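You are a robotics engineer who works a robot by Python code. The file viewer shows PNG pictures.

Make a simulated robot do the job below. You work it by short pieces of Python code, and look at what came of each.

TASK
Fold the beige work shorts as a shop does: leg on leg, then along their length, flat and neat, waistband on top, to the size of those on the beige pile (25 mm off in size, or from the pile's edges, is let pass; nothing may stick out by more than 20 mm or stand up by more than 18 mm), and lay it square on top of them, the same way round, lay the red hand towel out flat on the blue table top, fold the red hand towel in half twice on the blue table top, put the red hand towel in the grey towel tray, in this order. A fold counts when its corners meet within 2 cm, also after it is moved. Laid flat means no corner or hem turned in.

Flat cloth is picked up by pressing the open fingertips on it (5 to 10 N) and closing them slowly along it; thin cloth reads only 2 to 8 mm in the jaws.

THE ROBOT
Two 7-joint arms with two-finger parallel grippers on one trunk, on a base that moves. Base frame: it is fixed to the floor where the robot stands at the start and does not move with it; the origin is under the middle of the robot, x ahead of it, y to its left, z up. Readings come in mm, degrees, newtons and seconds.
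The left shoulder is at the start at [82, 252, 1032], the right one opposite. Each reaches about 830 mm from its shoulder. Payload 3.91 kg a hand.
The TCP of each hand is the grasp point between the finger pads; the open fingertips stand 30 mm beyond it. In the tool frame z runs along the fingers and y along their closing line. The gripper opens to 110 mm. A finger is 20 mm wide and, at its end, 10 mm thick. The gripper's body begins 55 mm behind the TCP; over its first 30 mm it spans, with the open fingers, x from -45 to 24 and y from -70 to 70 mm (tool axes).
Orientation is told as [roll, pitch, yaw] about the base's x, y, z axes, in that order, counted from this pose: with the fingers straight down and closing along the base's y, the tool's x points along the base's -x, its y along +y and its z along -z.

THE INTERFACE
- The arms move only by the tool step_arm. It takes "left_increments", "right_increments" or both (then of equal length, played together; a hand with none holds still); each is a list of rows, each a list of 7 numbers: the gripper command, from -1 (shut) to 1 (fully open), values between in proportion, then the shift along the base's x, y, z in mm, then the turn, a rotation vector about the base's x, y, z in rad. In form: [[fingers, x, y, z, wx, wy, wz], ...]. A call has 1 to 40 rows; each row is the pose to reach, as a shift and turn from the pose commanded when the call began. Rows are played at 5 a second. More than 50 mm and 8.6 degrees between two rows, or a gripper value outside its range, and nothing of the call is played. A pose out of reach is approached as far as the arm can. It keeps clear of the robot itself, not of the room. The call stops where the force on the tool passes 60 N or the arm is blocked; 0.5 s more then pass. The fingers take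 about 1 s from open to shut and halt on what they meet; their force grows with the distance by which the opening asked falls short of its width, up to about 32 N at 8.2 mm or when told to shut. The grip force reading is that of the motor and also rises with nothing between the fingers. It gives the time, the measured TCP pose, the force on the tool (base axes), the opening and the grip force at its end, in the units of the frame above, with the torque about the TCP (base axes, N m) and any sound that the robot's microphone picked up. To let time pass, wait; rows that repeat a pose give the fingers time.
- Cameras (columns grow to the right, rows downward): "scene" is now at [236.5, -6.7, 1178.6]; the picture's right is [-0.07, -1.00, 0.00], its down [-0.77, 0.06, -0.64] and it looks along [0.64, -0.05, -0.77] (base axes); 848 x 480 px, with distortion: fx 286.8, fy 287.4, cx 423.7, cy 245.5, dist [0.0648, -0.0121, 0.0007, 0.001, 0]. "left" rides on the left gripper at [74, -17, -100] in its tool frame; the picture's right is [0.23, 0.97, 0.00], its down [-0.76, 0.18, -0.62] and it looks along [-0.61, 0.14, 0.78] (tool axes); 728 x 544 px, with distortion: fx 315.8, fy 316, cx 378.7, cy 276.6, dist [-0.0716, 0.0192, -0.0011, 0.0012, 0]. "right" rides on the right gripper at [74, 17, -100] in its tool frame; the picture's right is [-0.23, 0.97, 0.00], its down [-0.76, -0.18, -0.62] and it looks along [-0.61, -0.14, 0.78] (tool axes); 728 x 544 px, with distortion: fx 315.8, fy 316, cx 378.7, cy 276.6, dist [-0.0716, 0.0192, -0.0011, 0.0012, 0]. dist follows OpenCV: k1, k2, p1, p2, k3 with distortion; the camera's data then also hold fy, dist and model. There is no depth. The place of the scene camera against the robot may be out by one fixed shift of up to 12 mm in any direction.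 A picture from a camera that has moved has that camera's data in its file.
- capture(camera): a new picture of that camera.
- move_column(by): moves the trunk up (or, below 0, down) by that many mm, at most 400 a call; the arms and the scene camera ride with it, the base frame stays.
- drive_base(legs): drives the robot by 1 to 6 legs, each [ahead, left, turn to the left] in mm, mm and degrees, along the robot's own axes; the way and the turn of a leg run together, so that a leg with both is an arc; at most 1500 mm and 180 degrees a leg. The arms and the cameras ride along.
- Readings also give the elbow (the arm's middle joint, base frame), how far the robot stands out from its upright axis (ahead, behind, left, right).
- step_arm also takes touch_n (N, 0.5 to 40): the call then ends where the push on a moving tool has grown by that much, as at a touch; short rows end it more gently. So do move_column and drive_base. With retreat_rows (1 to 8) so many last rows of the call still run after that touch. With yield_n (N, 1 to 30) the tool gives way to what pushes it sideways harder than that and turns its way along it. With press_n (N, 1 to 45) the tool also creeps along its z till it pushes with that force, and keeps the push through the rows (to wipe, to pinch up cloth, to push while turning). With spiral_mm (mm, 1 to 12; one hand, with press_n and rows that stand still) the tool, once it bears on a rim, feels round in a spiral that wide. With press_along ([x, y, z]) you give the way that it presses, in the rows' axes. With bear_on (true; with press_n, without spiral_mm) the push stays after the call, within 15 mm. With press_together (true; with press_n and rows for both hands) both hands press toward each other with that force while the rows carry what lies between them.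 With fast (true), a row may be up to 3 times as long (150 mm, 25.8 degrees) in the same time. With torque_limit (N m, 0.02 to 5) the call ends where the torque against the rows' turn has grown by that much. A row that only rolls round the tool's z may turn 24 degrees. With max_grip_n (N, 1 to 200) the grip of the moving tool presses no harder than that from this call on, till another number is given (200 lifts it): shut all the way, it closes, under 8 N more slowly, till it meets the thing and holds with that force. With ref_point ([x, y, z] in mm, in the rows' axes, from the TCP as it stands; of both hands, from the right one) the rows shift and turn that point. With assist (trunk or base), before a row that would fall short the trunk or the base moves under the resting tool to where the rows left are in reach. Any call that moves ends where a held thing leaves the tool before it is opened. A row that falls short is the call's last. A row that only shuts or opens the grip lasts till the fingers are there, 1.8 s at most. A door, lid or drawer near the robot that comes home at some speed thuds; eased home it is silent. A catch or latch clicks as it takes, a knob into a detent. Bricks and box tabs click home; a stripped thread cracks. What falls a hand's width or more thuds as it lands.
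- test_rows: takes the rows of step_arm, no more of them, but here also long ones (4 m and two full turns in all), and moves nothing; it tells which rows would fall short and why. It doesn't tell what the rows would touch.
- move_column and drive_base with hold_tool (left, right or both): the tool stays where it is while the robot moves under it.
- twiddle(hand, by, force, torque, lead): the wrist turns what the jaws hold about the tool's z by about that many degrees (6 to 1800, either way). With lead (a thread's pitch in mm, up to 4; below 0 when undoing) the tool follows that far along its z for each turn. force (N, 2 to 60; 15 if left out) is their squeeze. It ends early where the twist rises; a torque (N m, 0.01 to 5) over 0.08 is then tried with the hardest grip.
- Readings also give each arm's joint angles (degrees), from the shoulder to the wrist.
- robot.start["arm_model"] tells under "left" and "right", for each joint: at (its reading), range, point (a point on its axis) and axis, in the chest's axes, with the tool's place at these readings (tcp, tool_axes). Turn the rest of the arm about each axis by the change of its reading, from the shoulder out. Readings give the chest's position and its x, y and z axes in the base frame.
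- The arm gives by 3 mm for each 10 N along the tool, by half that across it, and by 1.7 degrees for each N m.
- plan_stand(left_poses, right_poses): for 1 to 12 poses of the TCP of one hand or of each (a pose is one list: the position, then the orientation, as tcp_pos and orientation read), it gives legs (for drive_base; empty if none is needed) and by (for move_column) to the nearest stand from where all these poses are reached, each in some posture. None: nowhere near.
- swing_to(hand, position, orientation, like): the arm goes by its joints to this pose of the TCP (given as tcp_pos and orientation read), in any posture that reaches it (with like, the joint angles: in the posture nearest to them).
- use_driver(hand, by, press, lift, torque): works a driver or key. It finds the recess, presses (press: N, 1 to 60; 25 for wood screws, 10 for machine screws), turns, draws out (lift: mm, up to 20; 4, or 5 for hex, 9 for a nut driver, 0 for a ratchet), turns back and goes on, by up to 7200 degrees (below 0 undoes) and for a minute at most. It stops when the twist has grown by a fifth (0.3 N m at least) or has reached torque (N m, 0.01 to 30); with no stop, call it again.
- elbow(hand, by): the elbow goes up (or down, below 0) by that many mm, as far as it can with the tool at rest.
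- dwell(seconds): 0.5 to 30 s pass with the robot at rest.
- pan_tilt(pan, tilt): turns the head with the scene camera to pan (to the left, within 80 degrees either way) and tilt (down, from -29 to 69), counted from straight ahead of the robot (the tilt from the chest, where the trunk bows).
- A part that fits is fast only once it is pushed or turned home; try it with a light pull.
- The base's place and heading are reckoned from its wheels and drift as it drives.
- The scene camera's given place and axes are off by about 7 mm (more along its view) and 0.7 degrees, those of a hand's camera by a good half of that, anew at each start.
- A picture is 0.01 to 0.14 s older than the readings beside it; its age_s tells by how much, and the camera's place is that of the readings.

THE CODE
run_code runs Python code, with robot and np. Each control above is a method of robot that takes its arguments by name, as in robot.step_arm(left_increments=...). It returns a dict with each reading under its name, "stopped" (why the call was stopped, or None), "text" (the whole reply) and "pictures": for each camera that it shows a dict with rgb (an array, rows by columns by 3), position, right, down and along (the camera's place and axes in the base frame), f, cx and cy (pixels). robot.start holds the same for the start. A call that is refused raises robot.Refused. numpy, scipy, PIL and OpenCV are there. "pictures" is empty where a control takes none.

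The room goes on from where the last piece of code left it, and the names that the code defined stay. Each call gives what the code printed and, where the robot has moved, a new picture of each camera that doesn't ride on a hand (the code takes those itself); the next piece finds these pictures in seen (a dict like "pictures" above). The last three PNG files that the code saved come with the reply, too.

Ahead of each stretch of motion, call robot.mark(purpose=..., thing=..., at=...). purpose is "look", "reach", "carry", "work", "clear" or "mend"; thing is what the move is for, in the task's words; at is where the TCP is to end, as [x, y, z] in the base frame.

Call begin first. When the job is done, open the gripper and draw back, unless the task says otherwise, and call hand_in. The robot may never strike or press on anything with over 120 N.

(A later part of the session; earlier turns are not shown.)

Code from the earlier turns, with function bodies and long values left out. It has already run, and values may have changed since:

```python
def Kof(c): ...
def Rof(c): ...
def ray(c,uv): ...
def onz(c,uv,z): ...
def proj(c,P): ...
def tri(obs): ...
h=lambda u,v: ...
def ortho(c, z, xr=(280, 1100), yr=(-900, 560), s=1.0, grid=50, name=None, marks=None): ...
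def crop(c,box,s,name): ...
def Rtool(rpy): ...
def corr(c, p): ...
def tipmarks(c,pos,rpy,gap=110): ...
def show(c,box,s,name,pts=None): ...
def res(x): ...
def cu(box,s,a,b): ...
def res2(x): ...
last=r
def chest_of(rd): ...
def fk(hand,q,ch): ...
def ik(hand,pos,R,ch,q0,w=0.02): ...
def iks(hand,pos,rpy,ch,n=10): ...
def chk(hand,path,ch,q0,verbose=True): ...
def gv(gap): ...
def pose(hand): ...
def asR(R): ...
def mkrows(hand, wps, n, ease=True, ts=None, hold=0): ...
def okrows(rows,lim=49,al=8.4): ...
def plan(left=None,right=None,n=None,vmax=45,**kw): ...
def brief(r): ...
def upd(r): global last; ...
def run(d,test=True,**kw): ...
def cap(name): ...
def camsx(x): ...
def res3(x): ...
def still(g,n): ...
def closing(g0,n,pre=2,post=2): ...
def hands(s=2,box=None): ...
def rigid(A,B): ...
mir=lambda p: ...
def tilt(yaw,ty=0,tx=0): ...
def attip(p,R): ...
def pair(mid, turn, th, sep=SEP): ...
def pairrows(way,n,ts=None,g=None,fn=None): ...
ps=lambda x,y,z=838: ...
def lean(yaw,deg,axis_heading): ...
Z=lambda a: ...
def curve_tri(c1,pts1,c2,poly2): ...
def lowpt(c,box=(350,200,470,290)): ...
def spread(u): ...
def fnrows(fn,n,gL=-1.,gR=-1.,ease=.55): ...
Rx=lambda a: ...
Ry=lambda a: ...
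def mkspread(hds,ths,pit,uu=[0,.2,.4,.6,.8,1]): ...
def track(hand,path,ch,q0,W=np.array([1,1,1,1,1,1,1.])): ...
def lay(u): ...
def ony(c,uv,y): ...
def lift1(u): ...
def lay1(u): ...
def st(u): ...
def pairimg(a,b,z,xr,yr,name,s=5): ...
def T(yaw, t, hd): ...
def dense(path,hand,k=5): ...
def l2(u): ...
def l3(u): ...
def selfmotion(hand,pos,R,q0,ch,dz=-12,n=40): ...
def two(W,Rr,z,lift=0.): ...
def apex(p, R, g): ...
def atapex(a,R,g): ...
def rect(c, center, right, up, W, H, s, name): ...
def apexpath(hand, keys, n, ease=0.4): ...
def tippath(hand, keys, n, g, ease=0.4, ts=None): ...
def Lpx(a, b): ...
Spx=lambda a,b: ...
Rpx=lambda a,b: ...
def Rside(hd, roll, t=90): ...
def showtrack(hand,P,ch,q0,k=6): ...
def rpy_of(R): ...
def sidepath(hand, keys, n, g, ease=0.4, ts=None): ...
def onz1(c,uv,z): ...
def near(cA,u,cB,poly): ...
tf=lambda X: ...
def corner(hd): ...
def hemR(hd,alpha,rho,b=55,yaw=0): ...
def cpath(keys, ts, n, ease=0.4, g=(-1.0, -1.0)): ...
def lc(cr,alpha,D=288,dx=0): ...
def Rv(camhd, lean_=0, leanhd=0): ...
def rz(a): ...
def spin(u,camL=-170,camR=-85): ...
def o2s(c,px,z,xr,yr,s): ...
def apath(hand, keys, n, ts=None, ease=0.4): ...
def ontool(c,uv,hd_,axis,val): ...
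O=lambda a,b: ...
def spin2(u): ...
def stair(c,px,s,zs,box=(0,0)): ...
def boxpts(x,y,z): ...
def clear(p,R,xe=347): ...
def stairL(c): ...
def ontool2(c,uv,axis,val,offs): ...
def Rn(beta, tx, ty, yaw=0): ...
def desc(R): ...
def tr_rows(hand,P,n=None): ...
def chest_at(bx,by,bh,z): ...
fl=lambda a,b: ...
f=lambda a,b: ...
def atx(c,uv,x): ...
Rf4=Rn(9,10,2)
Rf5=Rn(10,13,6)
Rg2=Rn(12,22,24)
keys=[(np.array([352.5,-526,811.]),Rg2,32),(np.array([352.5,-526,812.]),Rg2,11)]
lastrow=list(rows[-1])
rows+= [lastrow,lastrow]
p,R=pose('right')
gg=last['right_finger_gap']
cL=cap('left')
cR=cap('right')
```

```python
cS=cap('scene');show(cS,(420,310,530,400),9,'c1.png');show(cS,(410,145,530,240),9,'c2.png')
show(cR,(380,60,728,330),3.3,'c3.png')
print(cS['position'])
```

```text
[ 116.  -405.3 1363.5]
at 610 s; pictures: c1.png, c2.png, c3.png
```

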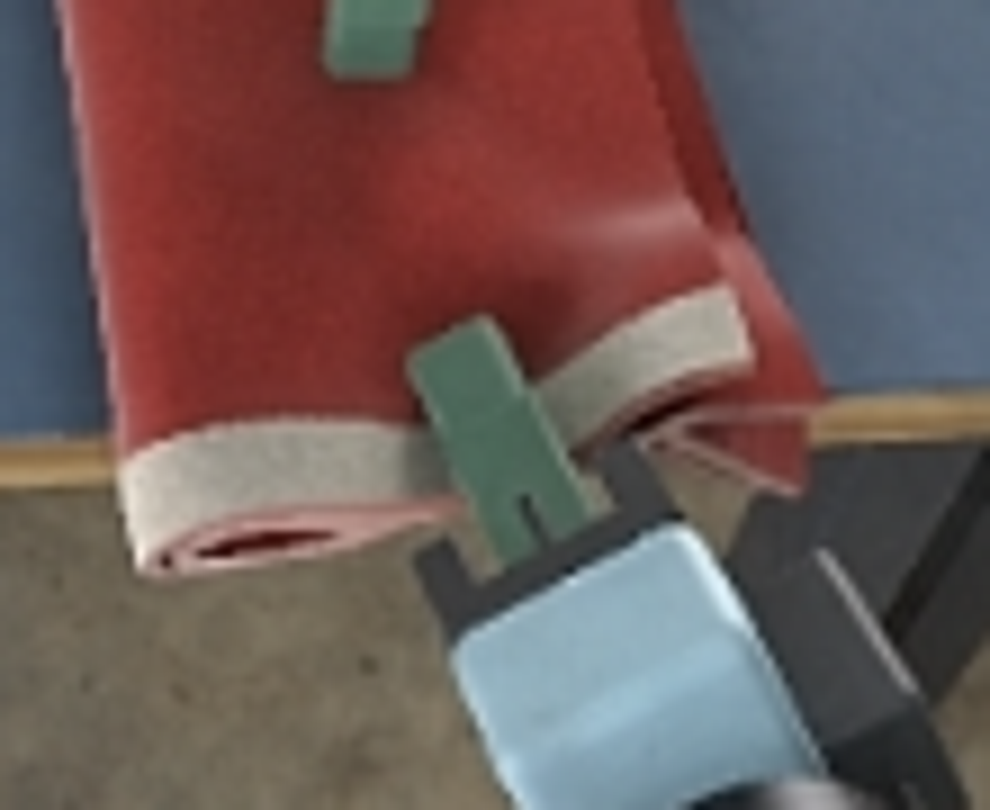

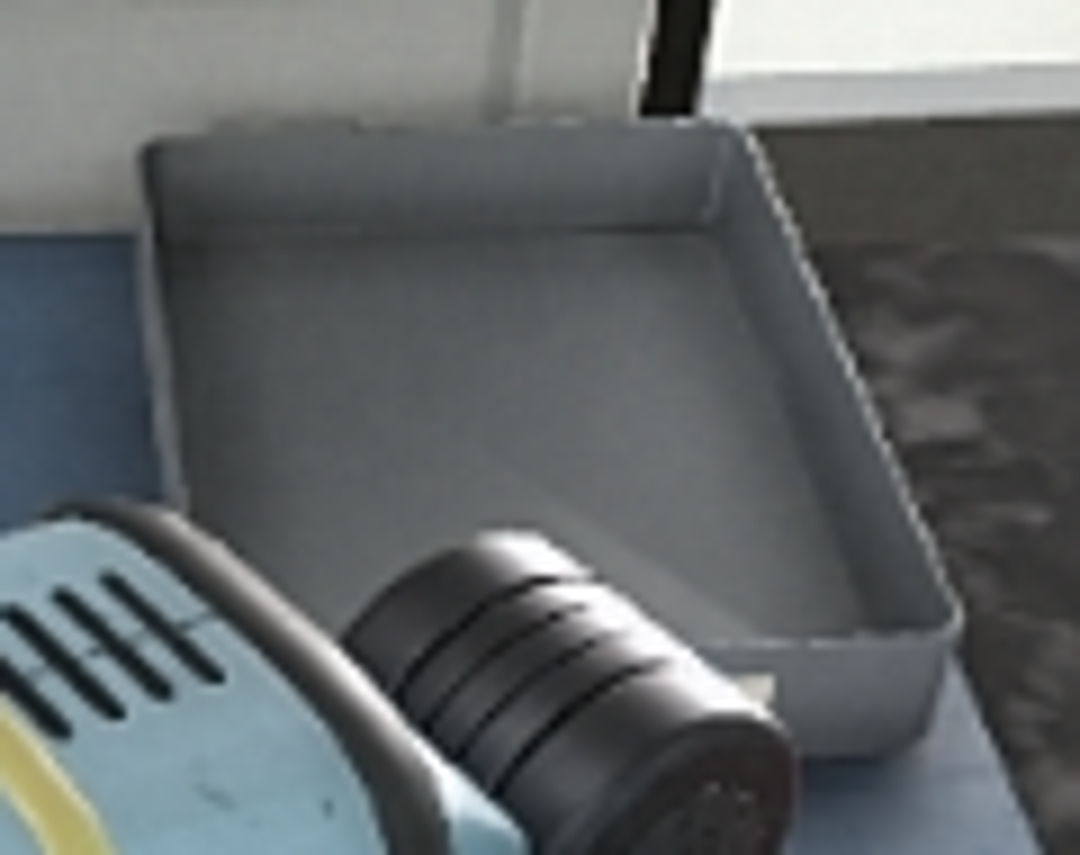

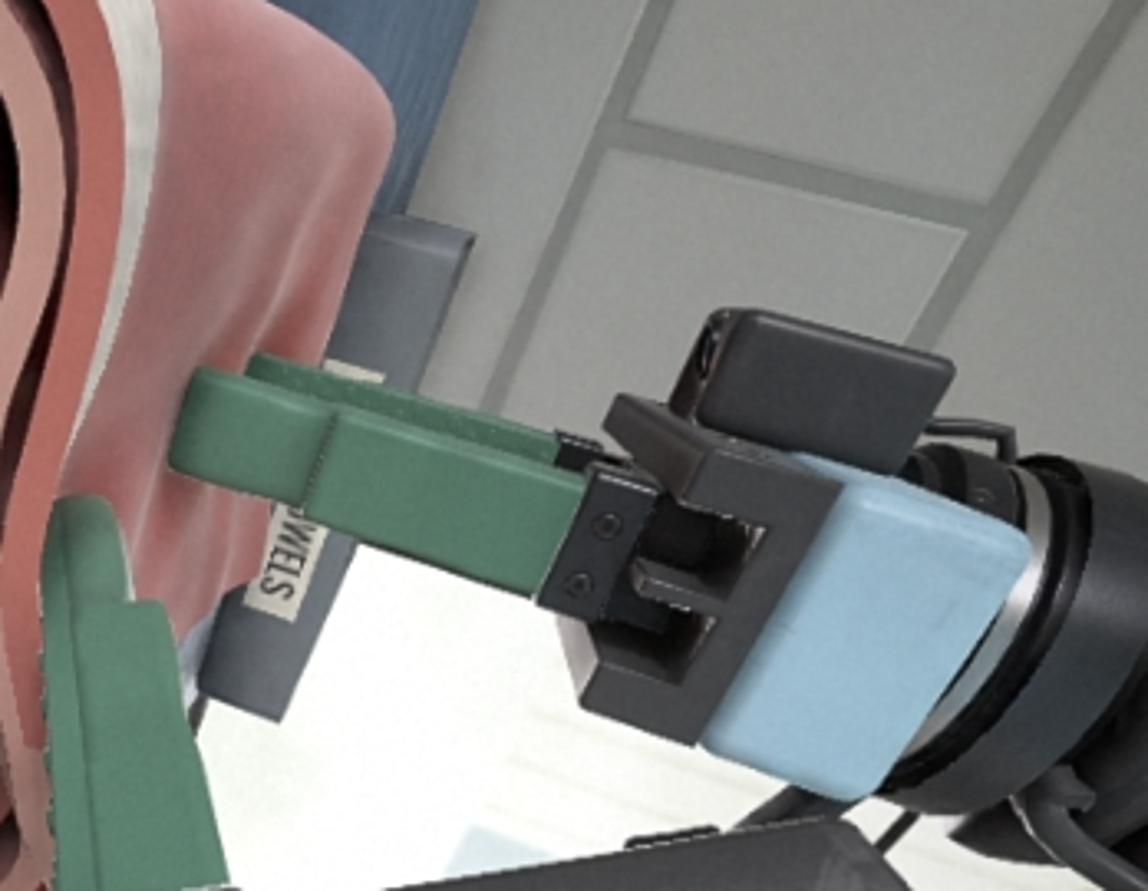

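```python
fS=lambda a,b:cu((410,145),9,a,b); fR=lambda a,b:cu((380,60),3.3,a,b)
polyR=[fR(*q) for q in [(468,245),(420,365),(355,535),(282,715)]]
for q in [(720,645),(850,638),(930,630)]:
    print('near rim',near(cS,fS(*q),cR,polyR))
print('near bottom',[onz1(cS,fS(*q),801).round(1).tolist() for q in [(800,760),(890,755)]])
for z in (850,856,862):
    print(z,[onz1(cS,fS(*q),z).round().tolist() for q in [(143,150),(400,130),(745,125),(850,370),(962,618),(185,500)]])
print('floor',[onz1(cS,fS(*q),804).round().tolist() for q in [(160,243),(720,228),(865,625),(185,470)]])
for q in [(473,238),(280,720)]: print([atx(cR,fR(*q),x) for x in (705,720,735)])
ortho(cS,856,(660,1080),(-780,-430),2.5,20,'c3.png');
```

```text
near rim (array([ 706.8, -638.8,  853.3]), 1.1)
near rim (array([ 706.8, -681.1,  852.3]), 0.8)
near rim (array([ 709.4, -705.1,  851.8]), 0.8)
near bottom [[708.6, -675.1, 801.0], [708.3, -704.1, 801.0]]
850 [[1021.0, -493.0, 850.0], [1026.0, -594.0, 850.0], [1016.0, -728.0, 850.0], [850.0, -722.0, 850.0], [716.0, -718.0, 850.0], [799.0, -486.0, 850.0]]
856 [[1010.0, -492.0, 856.0], [1015.0, -592.0, 856.0], [1005.0, -724.0, 856.0], [841.0, -718.0, 856.0], [709.0, -715.0, 856.0], [791.0, -485.0, 856.0]]
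862 [[1000.0, -491.0, 862.0], [1005.0, -590.0, 862.0], [995.0, -720.0, 862.0], [833.0, -714.0, 862.0], [702.0, -711.0, 862.0], [783.0, -484.0, 862.0]]
floor [[1029.0, -501.0, 804.0], [1018.0, -726.0, 804.0], [769.0, -713.0, 804.0], [878.0, -495.0, 804.0]]
[[705.0, -482.0, 856.8], [720.0, -482.6, 856.7], [735.0, -483.2, 856.6]]
[[705.0, -710.4, 851.7], [720.0, -718.2, 851.4], [735.0, -725.9, 851.1]]
at 610 s; pictures: c3.png
```

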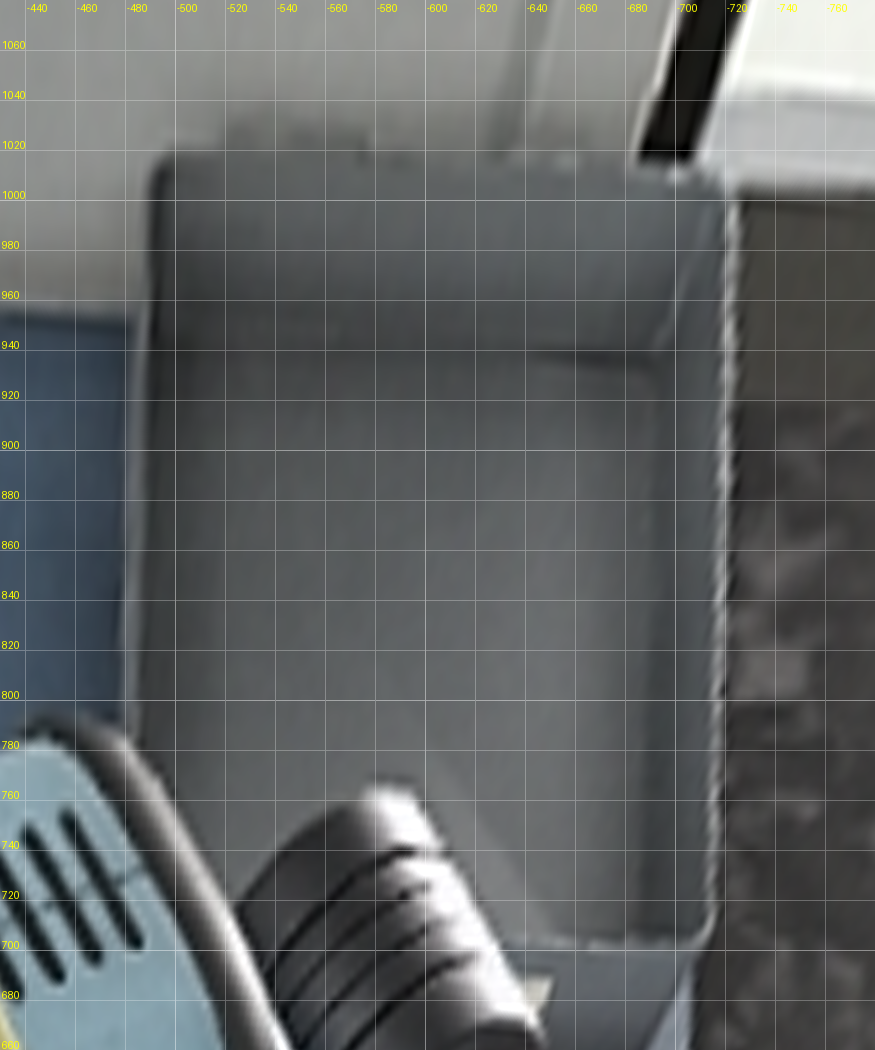

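```python
pL,RL=pose('left');pR,RR=pose('right')
def liftrows(n=20,txe=42):
    keys=[(np.array([356,-525,822.]),Rn(12,24,18),10),(np.array([395,-535,900.]),Rn(12,34,4),10),(np.array([480,-565,1010.]),Rn(12,txe,0),10),(np.array([560,-595,1078.]),Rn(12,txe,0),10),(np.array([625,-610,1100.]),Rn(12,txe,0),10)]
    rows=apath('right',keys,n,ts=[.1,.35,.63,.84,1],ease=.4)
    for x in rows:x[0]=-1.
    return [[-1.,0,0,0,0,0,0]]*3+rows,keys
rr,keys=liftrows()
ll=mkrows('left',[(pL+[0,5,45],RL,None),(np.array([445,-380,950.]),RL,None),(np.array([400,-230,990.]),RL,None)],12)
ll=ll+[ll[-1]]*(len(rr)-len(ll))
print(okrows(rr),okrows(ll),len(rr))
print(robot.test_rows(left_increments=ll,right_increments=rr)['text'][:500])
showtrack('right',[(pR,RR)]+[(atapex(*k),k[1]) for k in keys],chest_of(last),last['right_joint angles'])
for a,b in zip(ll[:12],rr[:12]): print((pL+a[1:4]).round(),(pR+b[1:4]).round())
```

```text
True True 23
every row is in reach
[ 328.1 -526.8  830.2] [-0.3  0.9 -0.3] [ -0.  14. -31. 125. -32. -44. 106.] 0 [-102. -713.  882.]
[ 331.6 -527.5  839.9] [-0.3  0.9 -0.2] [  1.  13. -30. 127. -26. -47. 108.] 0 [ -96. -712.  880.]
[ 373.6 -540.3  920.9] [-0.2  1.   0.1] [ 15.  10. -23. 135.  -4. -72. 107.] 0 [ -13. -699.  868.]
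[ 461.5 -571.2 1033.4] [-0.2  1.   0.1] [  45.    6.  -13.  127.   13. -100.  106.] 0 [ 153. -683.  911.]
[ 541.5 -601.2 1101.4] [-0.2  1.   0.1] [  62.    7.   -9.  110.   19. -101.  103.] 0 [ 231. -691.  975.]
[ 606.5 -616.2 1123.4] [-0.2  1.   0.1] [ 72.   7.  -8.  93.  21. -94.  99.] 0 [ 265. -694. 1019.]
[ 463. -515.  862.] [ 328. -527.  830.]
[ 463. -512.  885.] [ 328. -527.  830.]
[ 463. -501.  903.] [ 328. -527.  830.]
[ 459. -475.  919.] [ 329. -527.  832.]
[ 454. -436.  933.] [ 330. -527.  836.]
[ 448. -395.  945.] [ 332. -528.  842.]
[ 441. -360.  957.] [ 337. -529.  853.]
[ 432. -326.  967.] [ 345. -531.  869.]
[ 423. -296.  976.] [ 356. -535.  889.]
[ 414. -268.  982.] [ 368. -538.  911.]
[ 406. -246.  987.] [ 381. -542.  932.]
[ 400. -230.  990.] [ 397. -548.  956.]
at 610 s; pictures: scene
```

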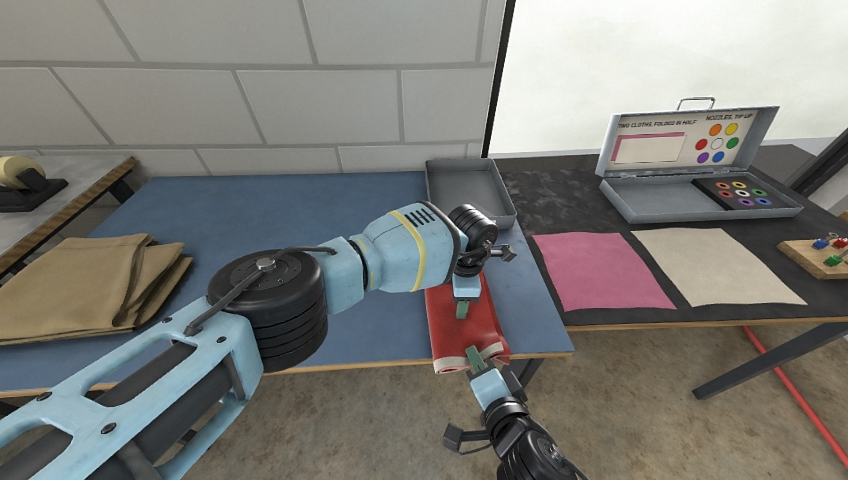

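```python
keys=[(np.array([356,-525,822.]),Rn(12,24,18),10),(np.array([395,-533,895.]),Rn(12,32,3),10),(np.array([430,-545,945.]),Rn(12,37,0),10)]
rows=apath('right',keys,9,ts=[.15,.62,1],ease=.45)
for x in rows:x[0]=-1.
rr=[[-1.,0,0,0,0,0,0]]*3+rows
ll=mkrows('left',[(pL+[0,5,45],RL,None),(np.array([445,-380,950.]),RL,None),(np.array([400,-230,990.]),RL,None)],12)
print(okrows(rr),okrows(ll))
robot.mark(purpose='carry',thing='red hand towel',at=[750,-620,850])
r=run({'left_increments':ll,'right_increments':rr})
cR=cap('right');cS=cap('scene')
show(cR,(0,0,728,544),1.6,'c1.png');show(cS,(400,230,560,380),7,'c2.png')
```

```text
True True
t 612.9 stopped None
  left [401.2, -228.4, 988.2] [-0.2, 0.1, 84.9] F [-0.6, 0.4, 0.4] gap 53.1 gf 0.1 q [106, 42, -88, 111, -94, 90, -26]
  right [409.1, -551.1, 966.1] [53.1, 6.8, -80.4] F [0.5, 0.4, -0.3] gap 9.7 gf 31.5 q [31, 19, -26, 134, 7, -83, 120]
  > left joints allow a turn about the tool's z of: [140.0, -200.0]
  > right joints allow a turn about the tool's z of: [60.0, -360.0]
at 613 s; pictures: scene, c1.png, c2.png
```

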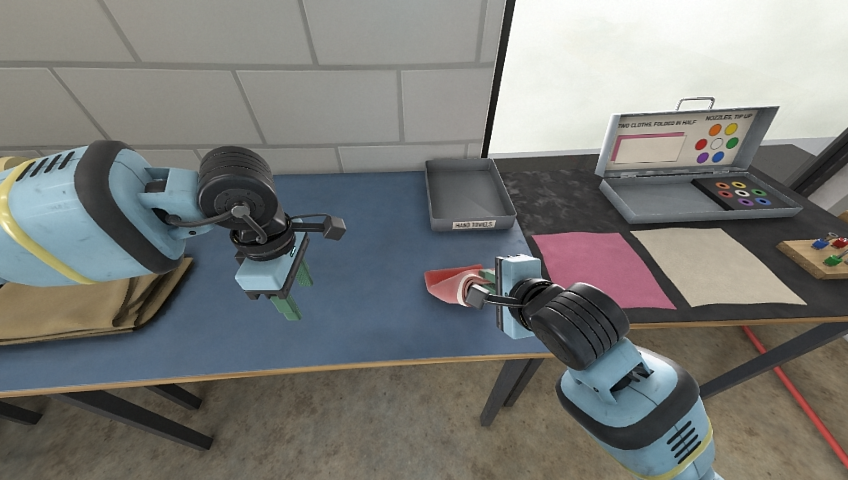

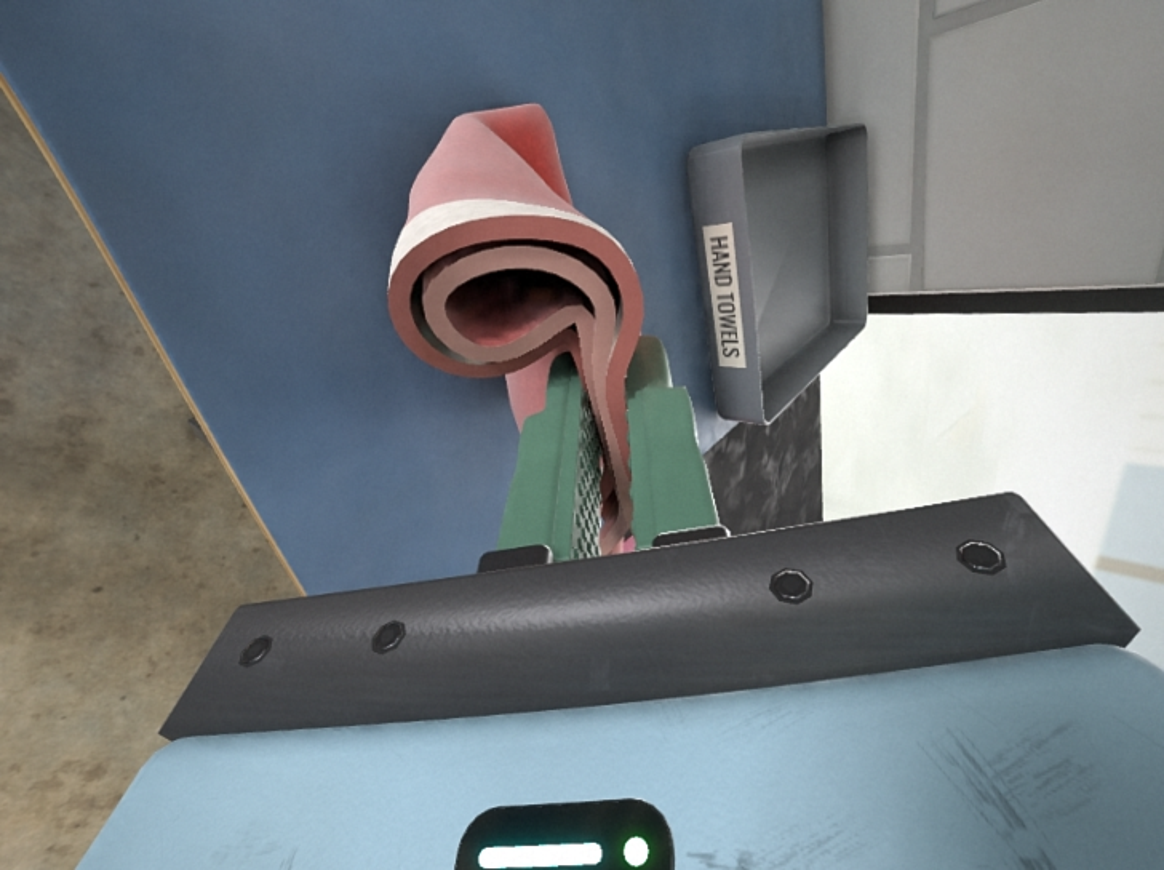

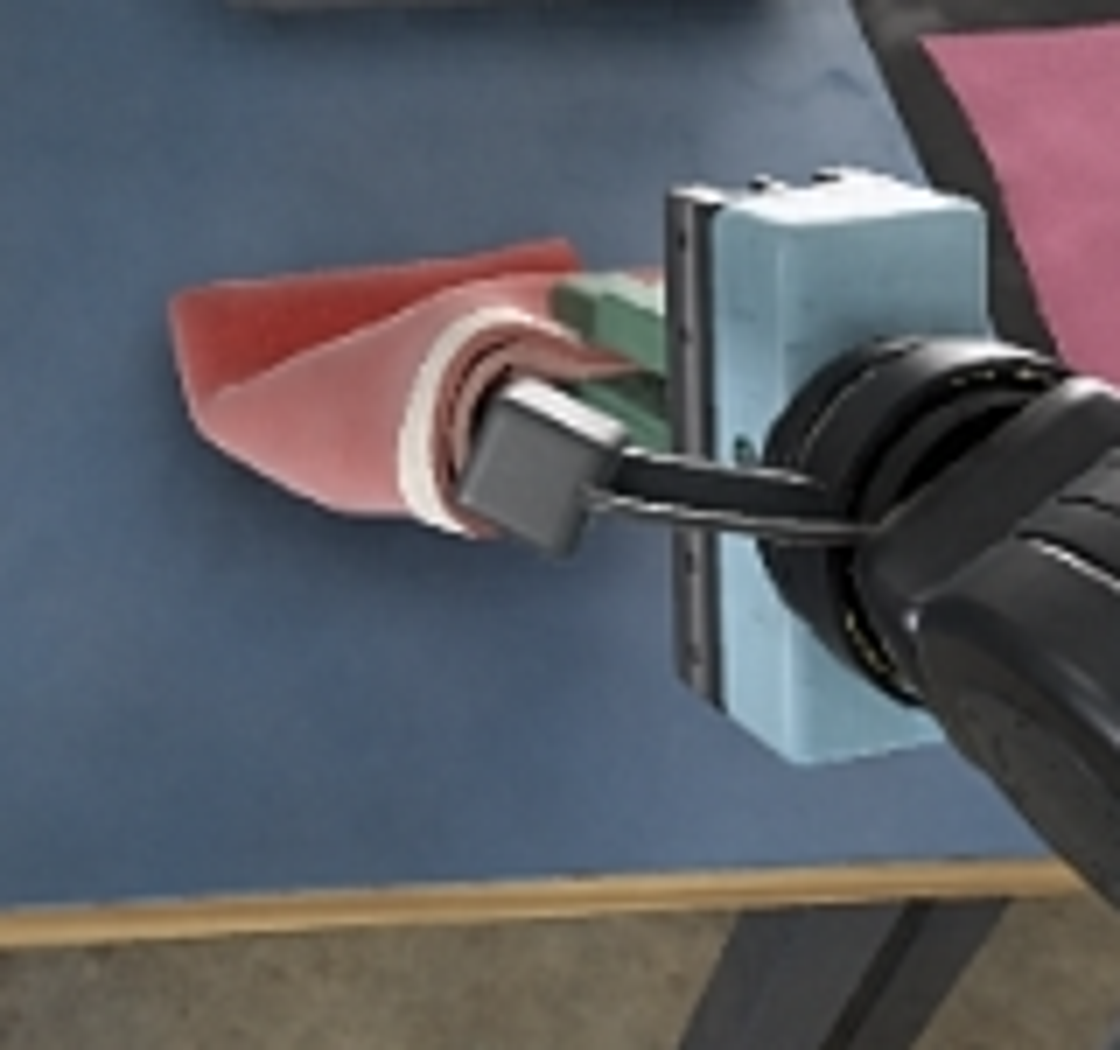

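```python
pR,RR=pose('right')
for txe in (55,62,68):
    keys=[(np.array([485,-565,1005.]),Rn(12,(37+txe)/2+3,0),10),(np.array([555,-590,1065.]),Rn(12,txe,0),10),(np.array([600,-605,1100.]),Rn(12,txe,0),10)]
    rows=apath('right',keys,11,ts=[.4,.76,1],ease=.45)
    print(txe,okrows(rows),robot.test_rows(right_increments=rows)['text'][:300])
    showtrack('right',[(pR,RR)]+[(atapex(*k),k[1]) for k in keys],chest_of(last),last['right_joint angles'])
c0,A0=chest_of(last)
for bx in (170,200):
  chB=(c0+[bx+49.8,-3.5,0],A0)
  print(bx)
  showtrack('right',[(atapex(a,Rn(12,t,0),10),Rn(12,t,0)) for a,t in [([600+bx+50,-608,1100],62),([985,-622,1030],52),([930,-622,1005],48),([860,-620,955],45),([805,-619,885],45),([775,-618,828],55)]],chB,[75,20,-40,90,40,-100,120])
```

```text
55 True every row is in reach
[ 409.1 -551.1  966.1] [-0.2  1.   0.1] [ 29.  14. -23. 134.   6. -84. 114.] 0 [  65. -724.  883.]
[ 469.5 -571.2 1030.4] [-0.1  1.   0.2] [  51.   11.  -16.  122.   20. -104.  113.] 0 [ 178. -710.  932.]
[ 542.3 -596.2 1091.9] [-0.1  1.   0.2] [  69.   10.  -13.  101.   27. -109.  110.] 0 [ 253. -708. 1006.]
[ 587.3 -611.2 1126.9] [-0.1  1.   0.2] [  78.   10.  -13.   88.   28. -106.  106.] 0 [ 280. -710. 1052.]
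62 True every row is in reach
[ 409.1 -551.1  966.1] [-0.2  1.   0.1] [ 29.  14. -23. 134.   6. -84. 114.] 0 [  65. -724.  883.]
[ 471.1 -571.2 1031.3] [-0.1  1.   0.2] [  53.   10.  -16.  120.   22. -107.  114.] 0 [ 188. -706.  939.]
[ 545.6 -596.2 1093.3] [-0.1  1.   0.2] [  73.    9.  -13.   95.   29. -114.  110.] 0 [ 266. -702. 1025.]
[ 590.6 -611.2 1128.3] [-0.1  1.   0.2] [  83.    9.  -14.   81.   30. -110.  107.] 0 [ 291. -704. 1075.]
68 True every row is in reach
[ 409.1 -551.1  966.1] [-0.2  1.   0.1] [ 29.  14. -23. 134.   6. -84. 114.] 0 [  65. -724.  883.]
[ 472.5 -571.2 1032. ] [-0.1  1.   0.2] [  54.   10.  -16.  118.   23. -110.  114.] 0 [ 197. -703.  945.]
[ 548.6 -596.2 1094.1] [-0.1  1.   0.2] [  77.   12.  -18.   89.   36. -115.  115.] 0 [ 277. -716. 1048.]
[ 593.6 -611.2 1129.1] [-0.1  1.   0.2] [  87.   12.  -19.   74.   36. -111.  110.] 0 [ 299. -714. 1100.]
170
[ 810.6 -614.2 1128.3] [-0.1  1.   0.2] [109.  36. -72.  81.  77. -78. 130.] 0 [ 488. -833. 1203.]
[ 970.9 -628.2 1056.2] [-0.1  1.   0.2] [108.   5. -68.  12.  79. -53.  87.] 5 [ 540. -663. 1199.]
[ 914.1 -628.2 1030.2] [-0.1  1.   0.2] [ 99.  28. -73.  60.  66. -52. 117.] 0 [ 507. -790. 1149.]
[ 842.8 -626.2  979.3] [-0.1  1.   0.1] [ 90.  40. -75.  85.  51. -50. 135.] 0 [ 463. -849. 1114.]
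[ 787.8 -625.2  909.3] [-0.1  1.   0.1] [ 80.  44. -75.  95.  39. -47. 146.] 0 [ 430. -871. 1078.]
[ 762.3 -624.2  854.9] [-0.1  1.   0.2] [ 78.  43. -78.  92.  46. -49. 142.] 0 [ 429. -865. 1067.]
200
[ 840.6 -614.2 1128.3] [-0.1  1.   0.2] [109.  36. -72.  81.  77. -78. 130.] 0 [ 518. -833. 1203.]
[ 970.9 -628.2 1056.2] [-0.1  1.   0.2] [104.  19. -72.  41.  74. -57. 105.] 0 [ 558. -741. 1176.]
[ 914.1 -628.2 1030.2] [-0.1  1.   0.2] [ 98.  33. -74.  71.  63. -54. 124.] 0 [ 522. -819. 1146.]
[ 842.8 -626.2  979.3] [-0.1  1.   0.1] [ 89.  44. -75.  93.  48. -52. 140.] 0 [ 478. -868. 1113.]
[ 787.8 -625.2  909.3] [-0.1  1.   0.1] [ 79.  48. -76. 102.  35. -49. 150.] 0 [ 444. -886. 1079.]
[ 762.3 -624.2  854.9] [-0.1  1.   0.2] [ 76.  47. -78.  99.  43. -51. 147.] 0 [ 444. -880. 1067.]
at 613 s; pictures: scene
```

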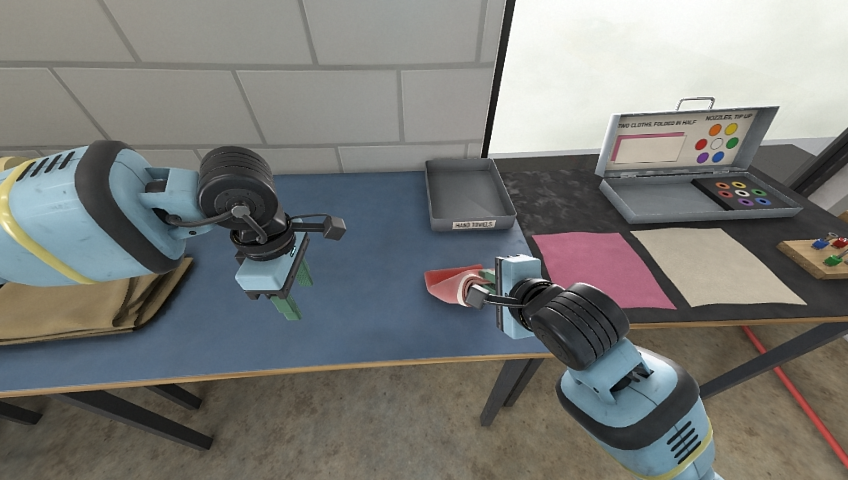

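```python
txe=63
keys=[(np.array([485,-565,1005.]),Rn(12,(37+txe)/2+3,0),10),(np.array([555,-590,1065.]),Rn(12,txe,0),10),(np.array([605,-607,1105.]),Rn(12,txe,0),10)]
rows=apath('right',keys,12,ts=[.4,.75,1],ease=.55)
for x in rows:x[0]=-1.
r=run({'right_increments':rows})
cR=cap('right');cS=cap('scene');cL=cap('left')
show(cR,(0,0,728,544),1.6,'c1.png');show(cS,(400,90,600,300),5,'c2.png')
```

```text
t 616.2 stopped None
  left [401.6, -228.8, 988.3] [-0.1, 0.0, 84.9] F [-0.6, 0.4, 0.5] gap 53.1 gf 0.0 q [106, 42, -88, 111, -94, 90, -26]
  right [597.1, -613.7, 1132.9] [27.6, 11.1, -84.5] F [0.5, 0.3, -0.6] gap 9.5 gf 31.7 q [88, 18, -27, 78, 45, -103, 115]
  > right joints allow a turn about the tool's z of: [90.0, -300.0]
at 617 s; pictures: scene, c1.png, c2.png
```

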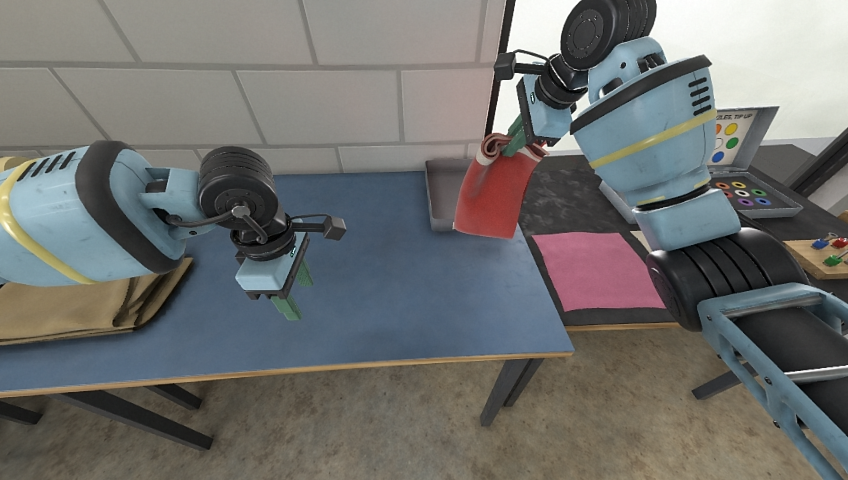

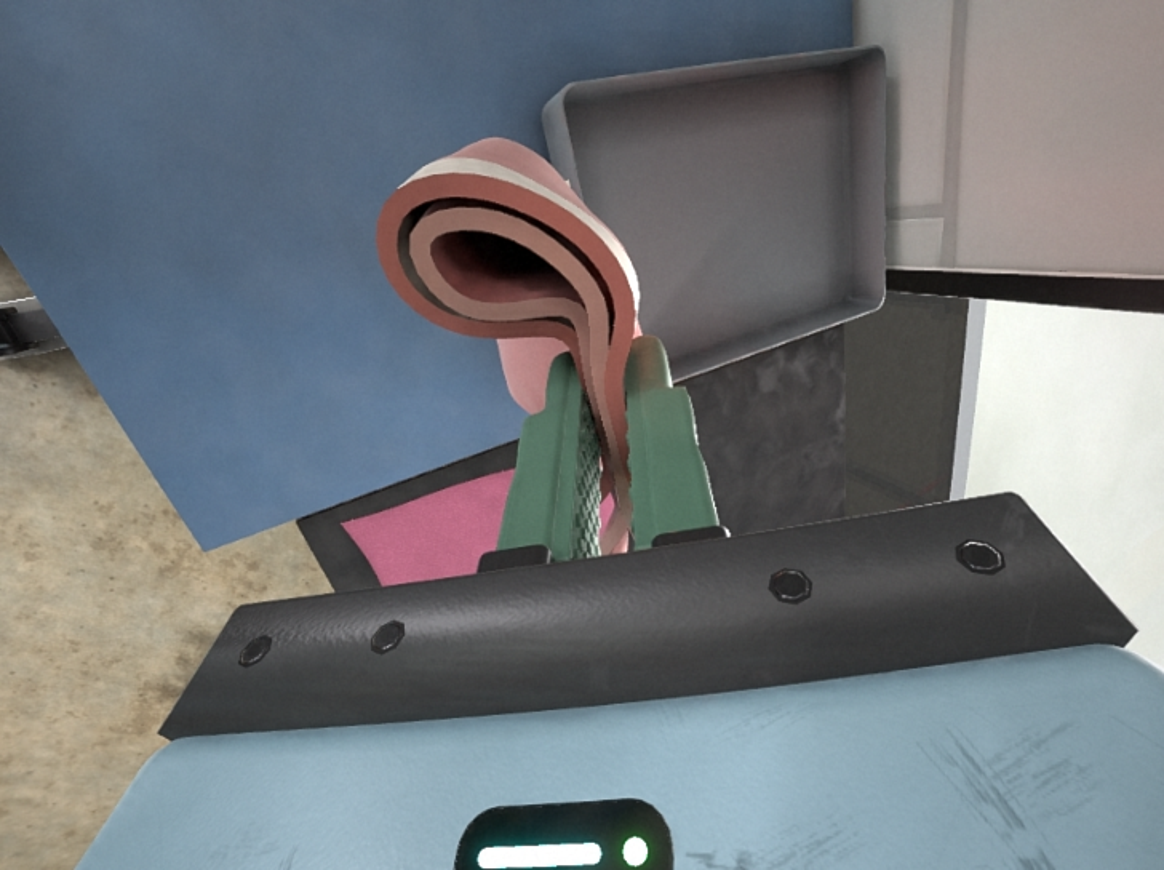

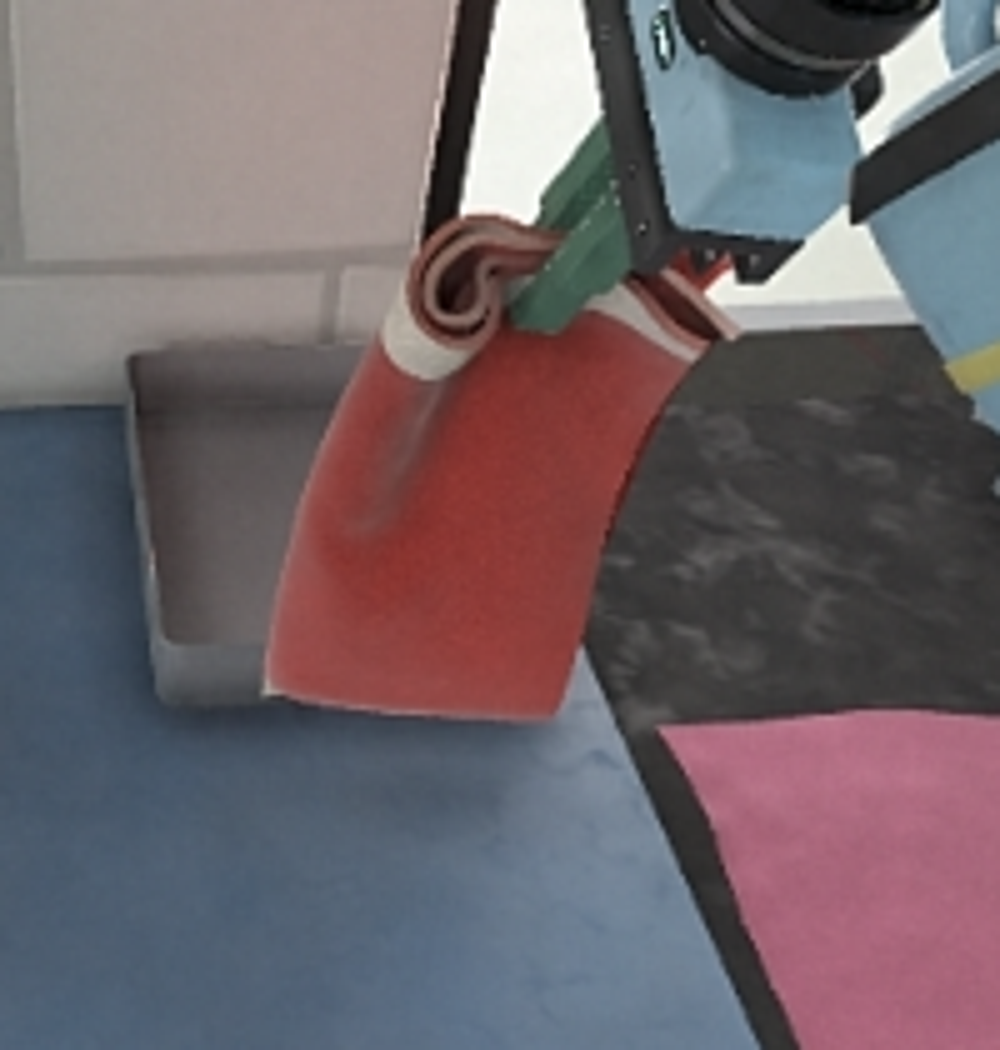

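```python
fS=lambda a,b:cu((400,90),5,a,b); fR=lambda a,b:cu((0,0),1.6,a,b)
for q in [(268,692),(556,716)]: print([onz1(cS,fS(*q),z).round().tolist() for z in (870,880,890)])
print('rim corners',[onz1(cR,fR(*q),853).round().tolist() for q in [(570,84),(880,47),(885,305),(675,385),(585,200)]])
print('floor',[onz1(cR,fR(*q),804).round().tolist() for q in [(567,106),(848,63),(852,298)]])
print('tri far-left',tri([(cR,fR(880,47)),(cS,fS(130,358))]),'near-left',tri([(cR,fR(570,84)),(cS,fS(163,642))]))
print(last['stands out'])
ortho(cR,853,(560,1080),(-780,-430),2.2,20,'c3.png');
```

```text
[[651.0, -529.0, 870.0], [640.0, -527.0, 880.0], [629.0, -524.0, 890.0]]
[[620.0, -669.0, 870.0], [609.0, -664.0, 880.0], [599.0, -658.0, 890.0]]
rim corners [[727.0, -482.0, 853.0], [1032.0, -491.0, 853.0], [1034.0, -728.0, 853.0], [765.0, -726.0, 853.0], [719.0, -558.0, 853.0]]
floor [[742.0, -487.0, 804.0], [1046.0, -491.0, 804.0], [1040.0, -726.0, 804.0]]
tri far-left (array([1036.1, -492.4,  845.4]), [4.1, 4.1]) near-left (array([ 731.2, -482.4,  840.7]), [2.8, 2.8])
[680.0, 280.0, 520.0, 420.0]
at 617 s; pictures: c3.png
```

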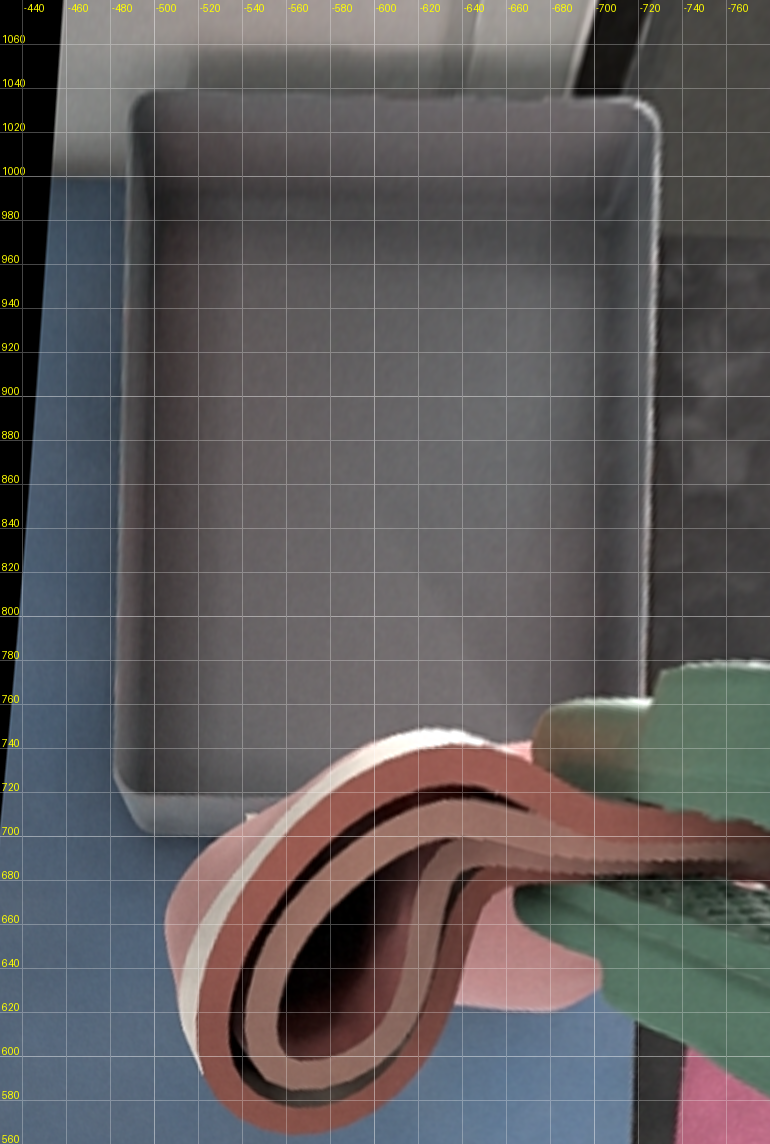

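```python
robot.mark(purpose='carry',thing='red hand towel',at=[842,-617,1133])
r=upd(robot.drive_base(legs=[[245,0,0]]))
print(r['robot x, y, heading'],r['chest position'])
cR=cap('right');cS=cap('scene')
show(cR,(0,0,728,544),1.6,'c1.png');show(cS,(400,100,620,340),4.6,'c2.png')
ortho(cR,853,(660,1080),(-780,-430),2.5,20,'c3.png');
```

```text
t 619.1 stopped None
  left [649.4, -232.7, 988.6] [-0.2, 0.0, 84.9] F [-0.6, 0.5, 0.6] gap 53.1 gf 0.1 q [106, 42, -88, 111, -93, 90, -26]
  right [844.1, -617.6, 1133.9] [27.8, 11.1, -84.5] F [0.6, 0.4, -0.7] gap 9.5 gf 31.5 q [88, 18, -27, 78, 45, -103, 115]
[194.6, -399.6, -1.0] [219.7, -402.4, 1205.9]
at 619 s; pictures: scene, c1.png, c2.png, c3.png
```

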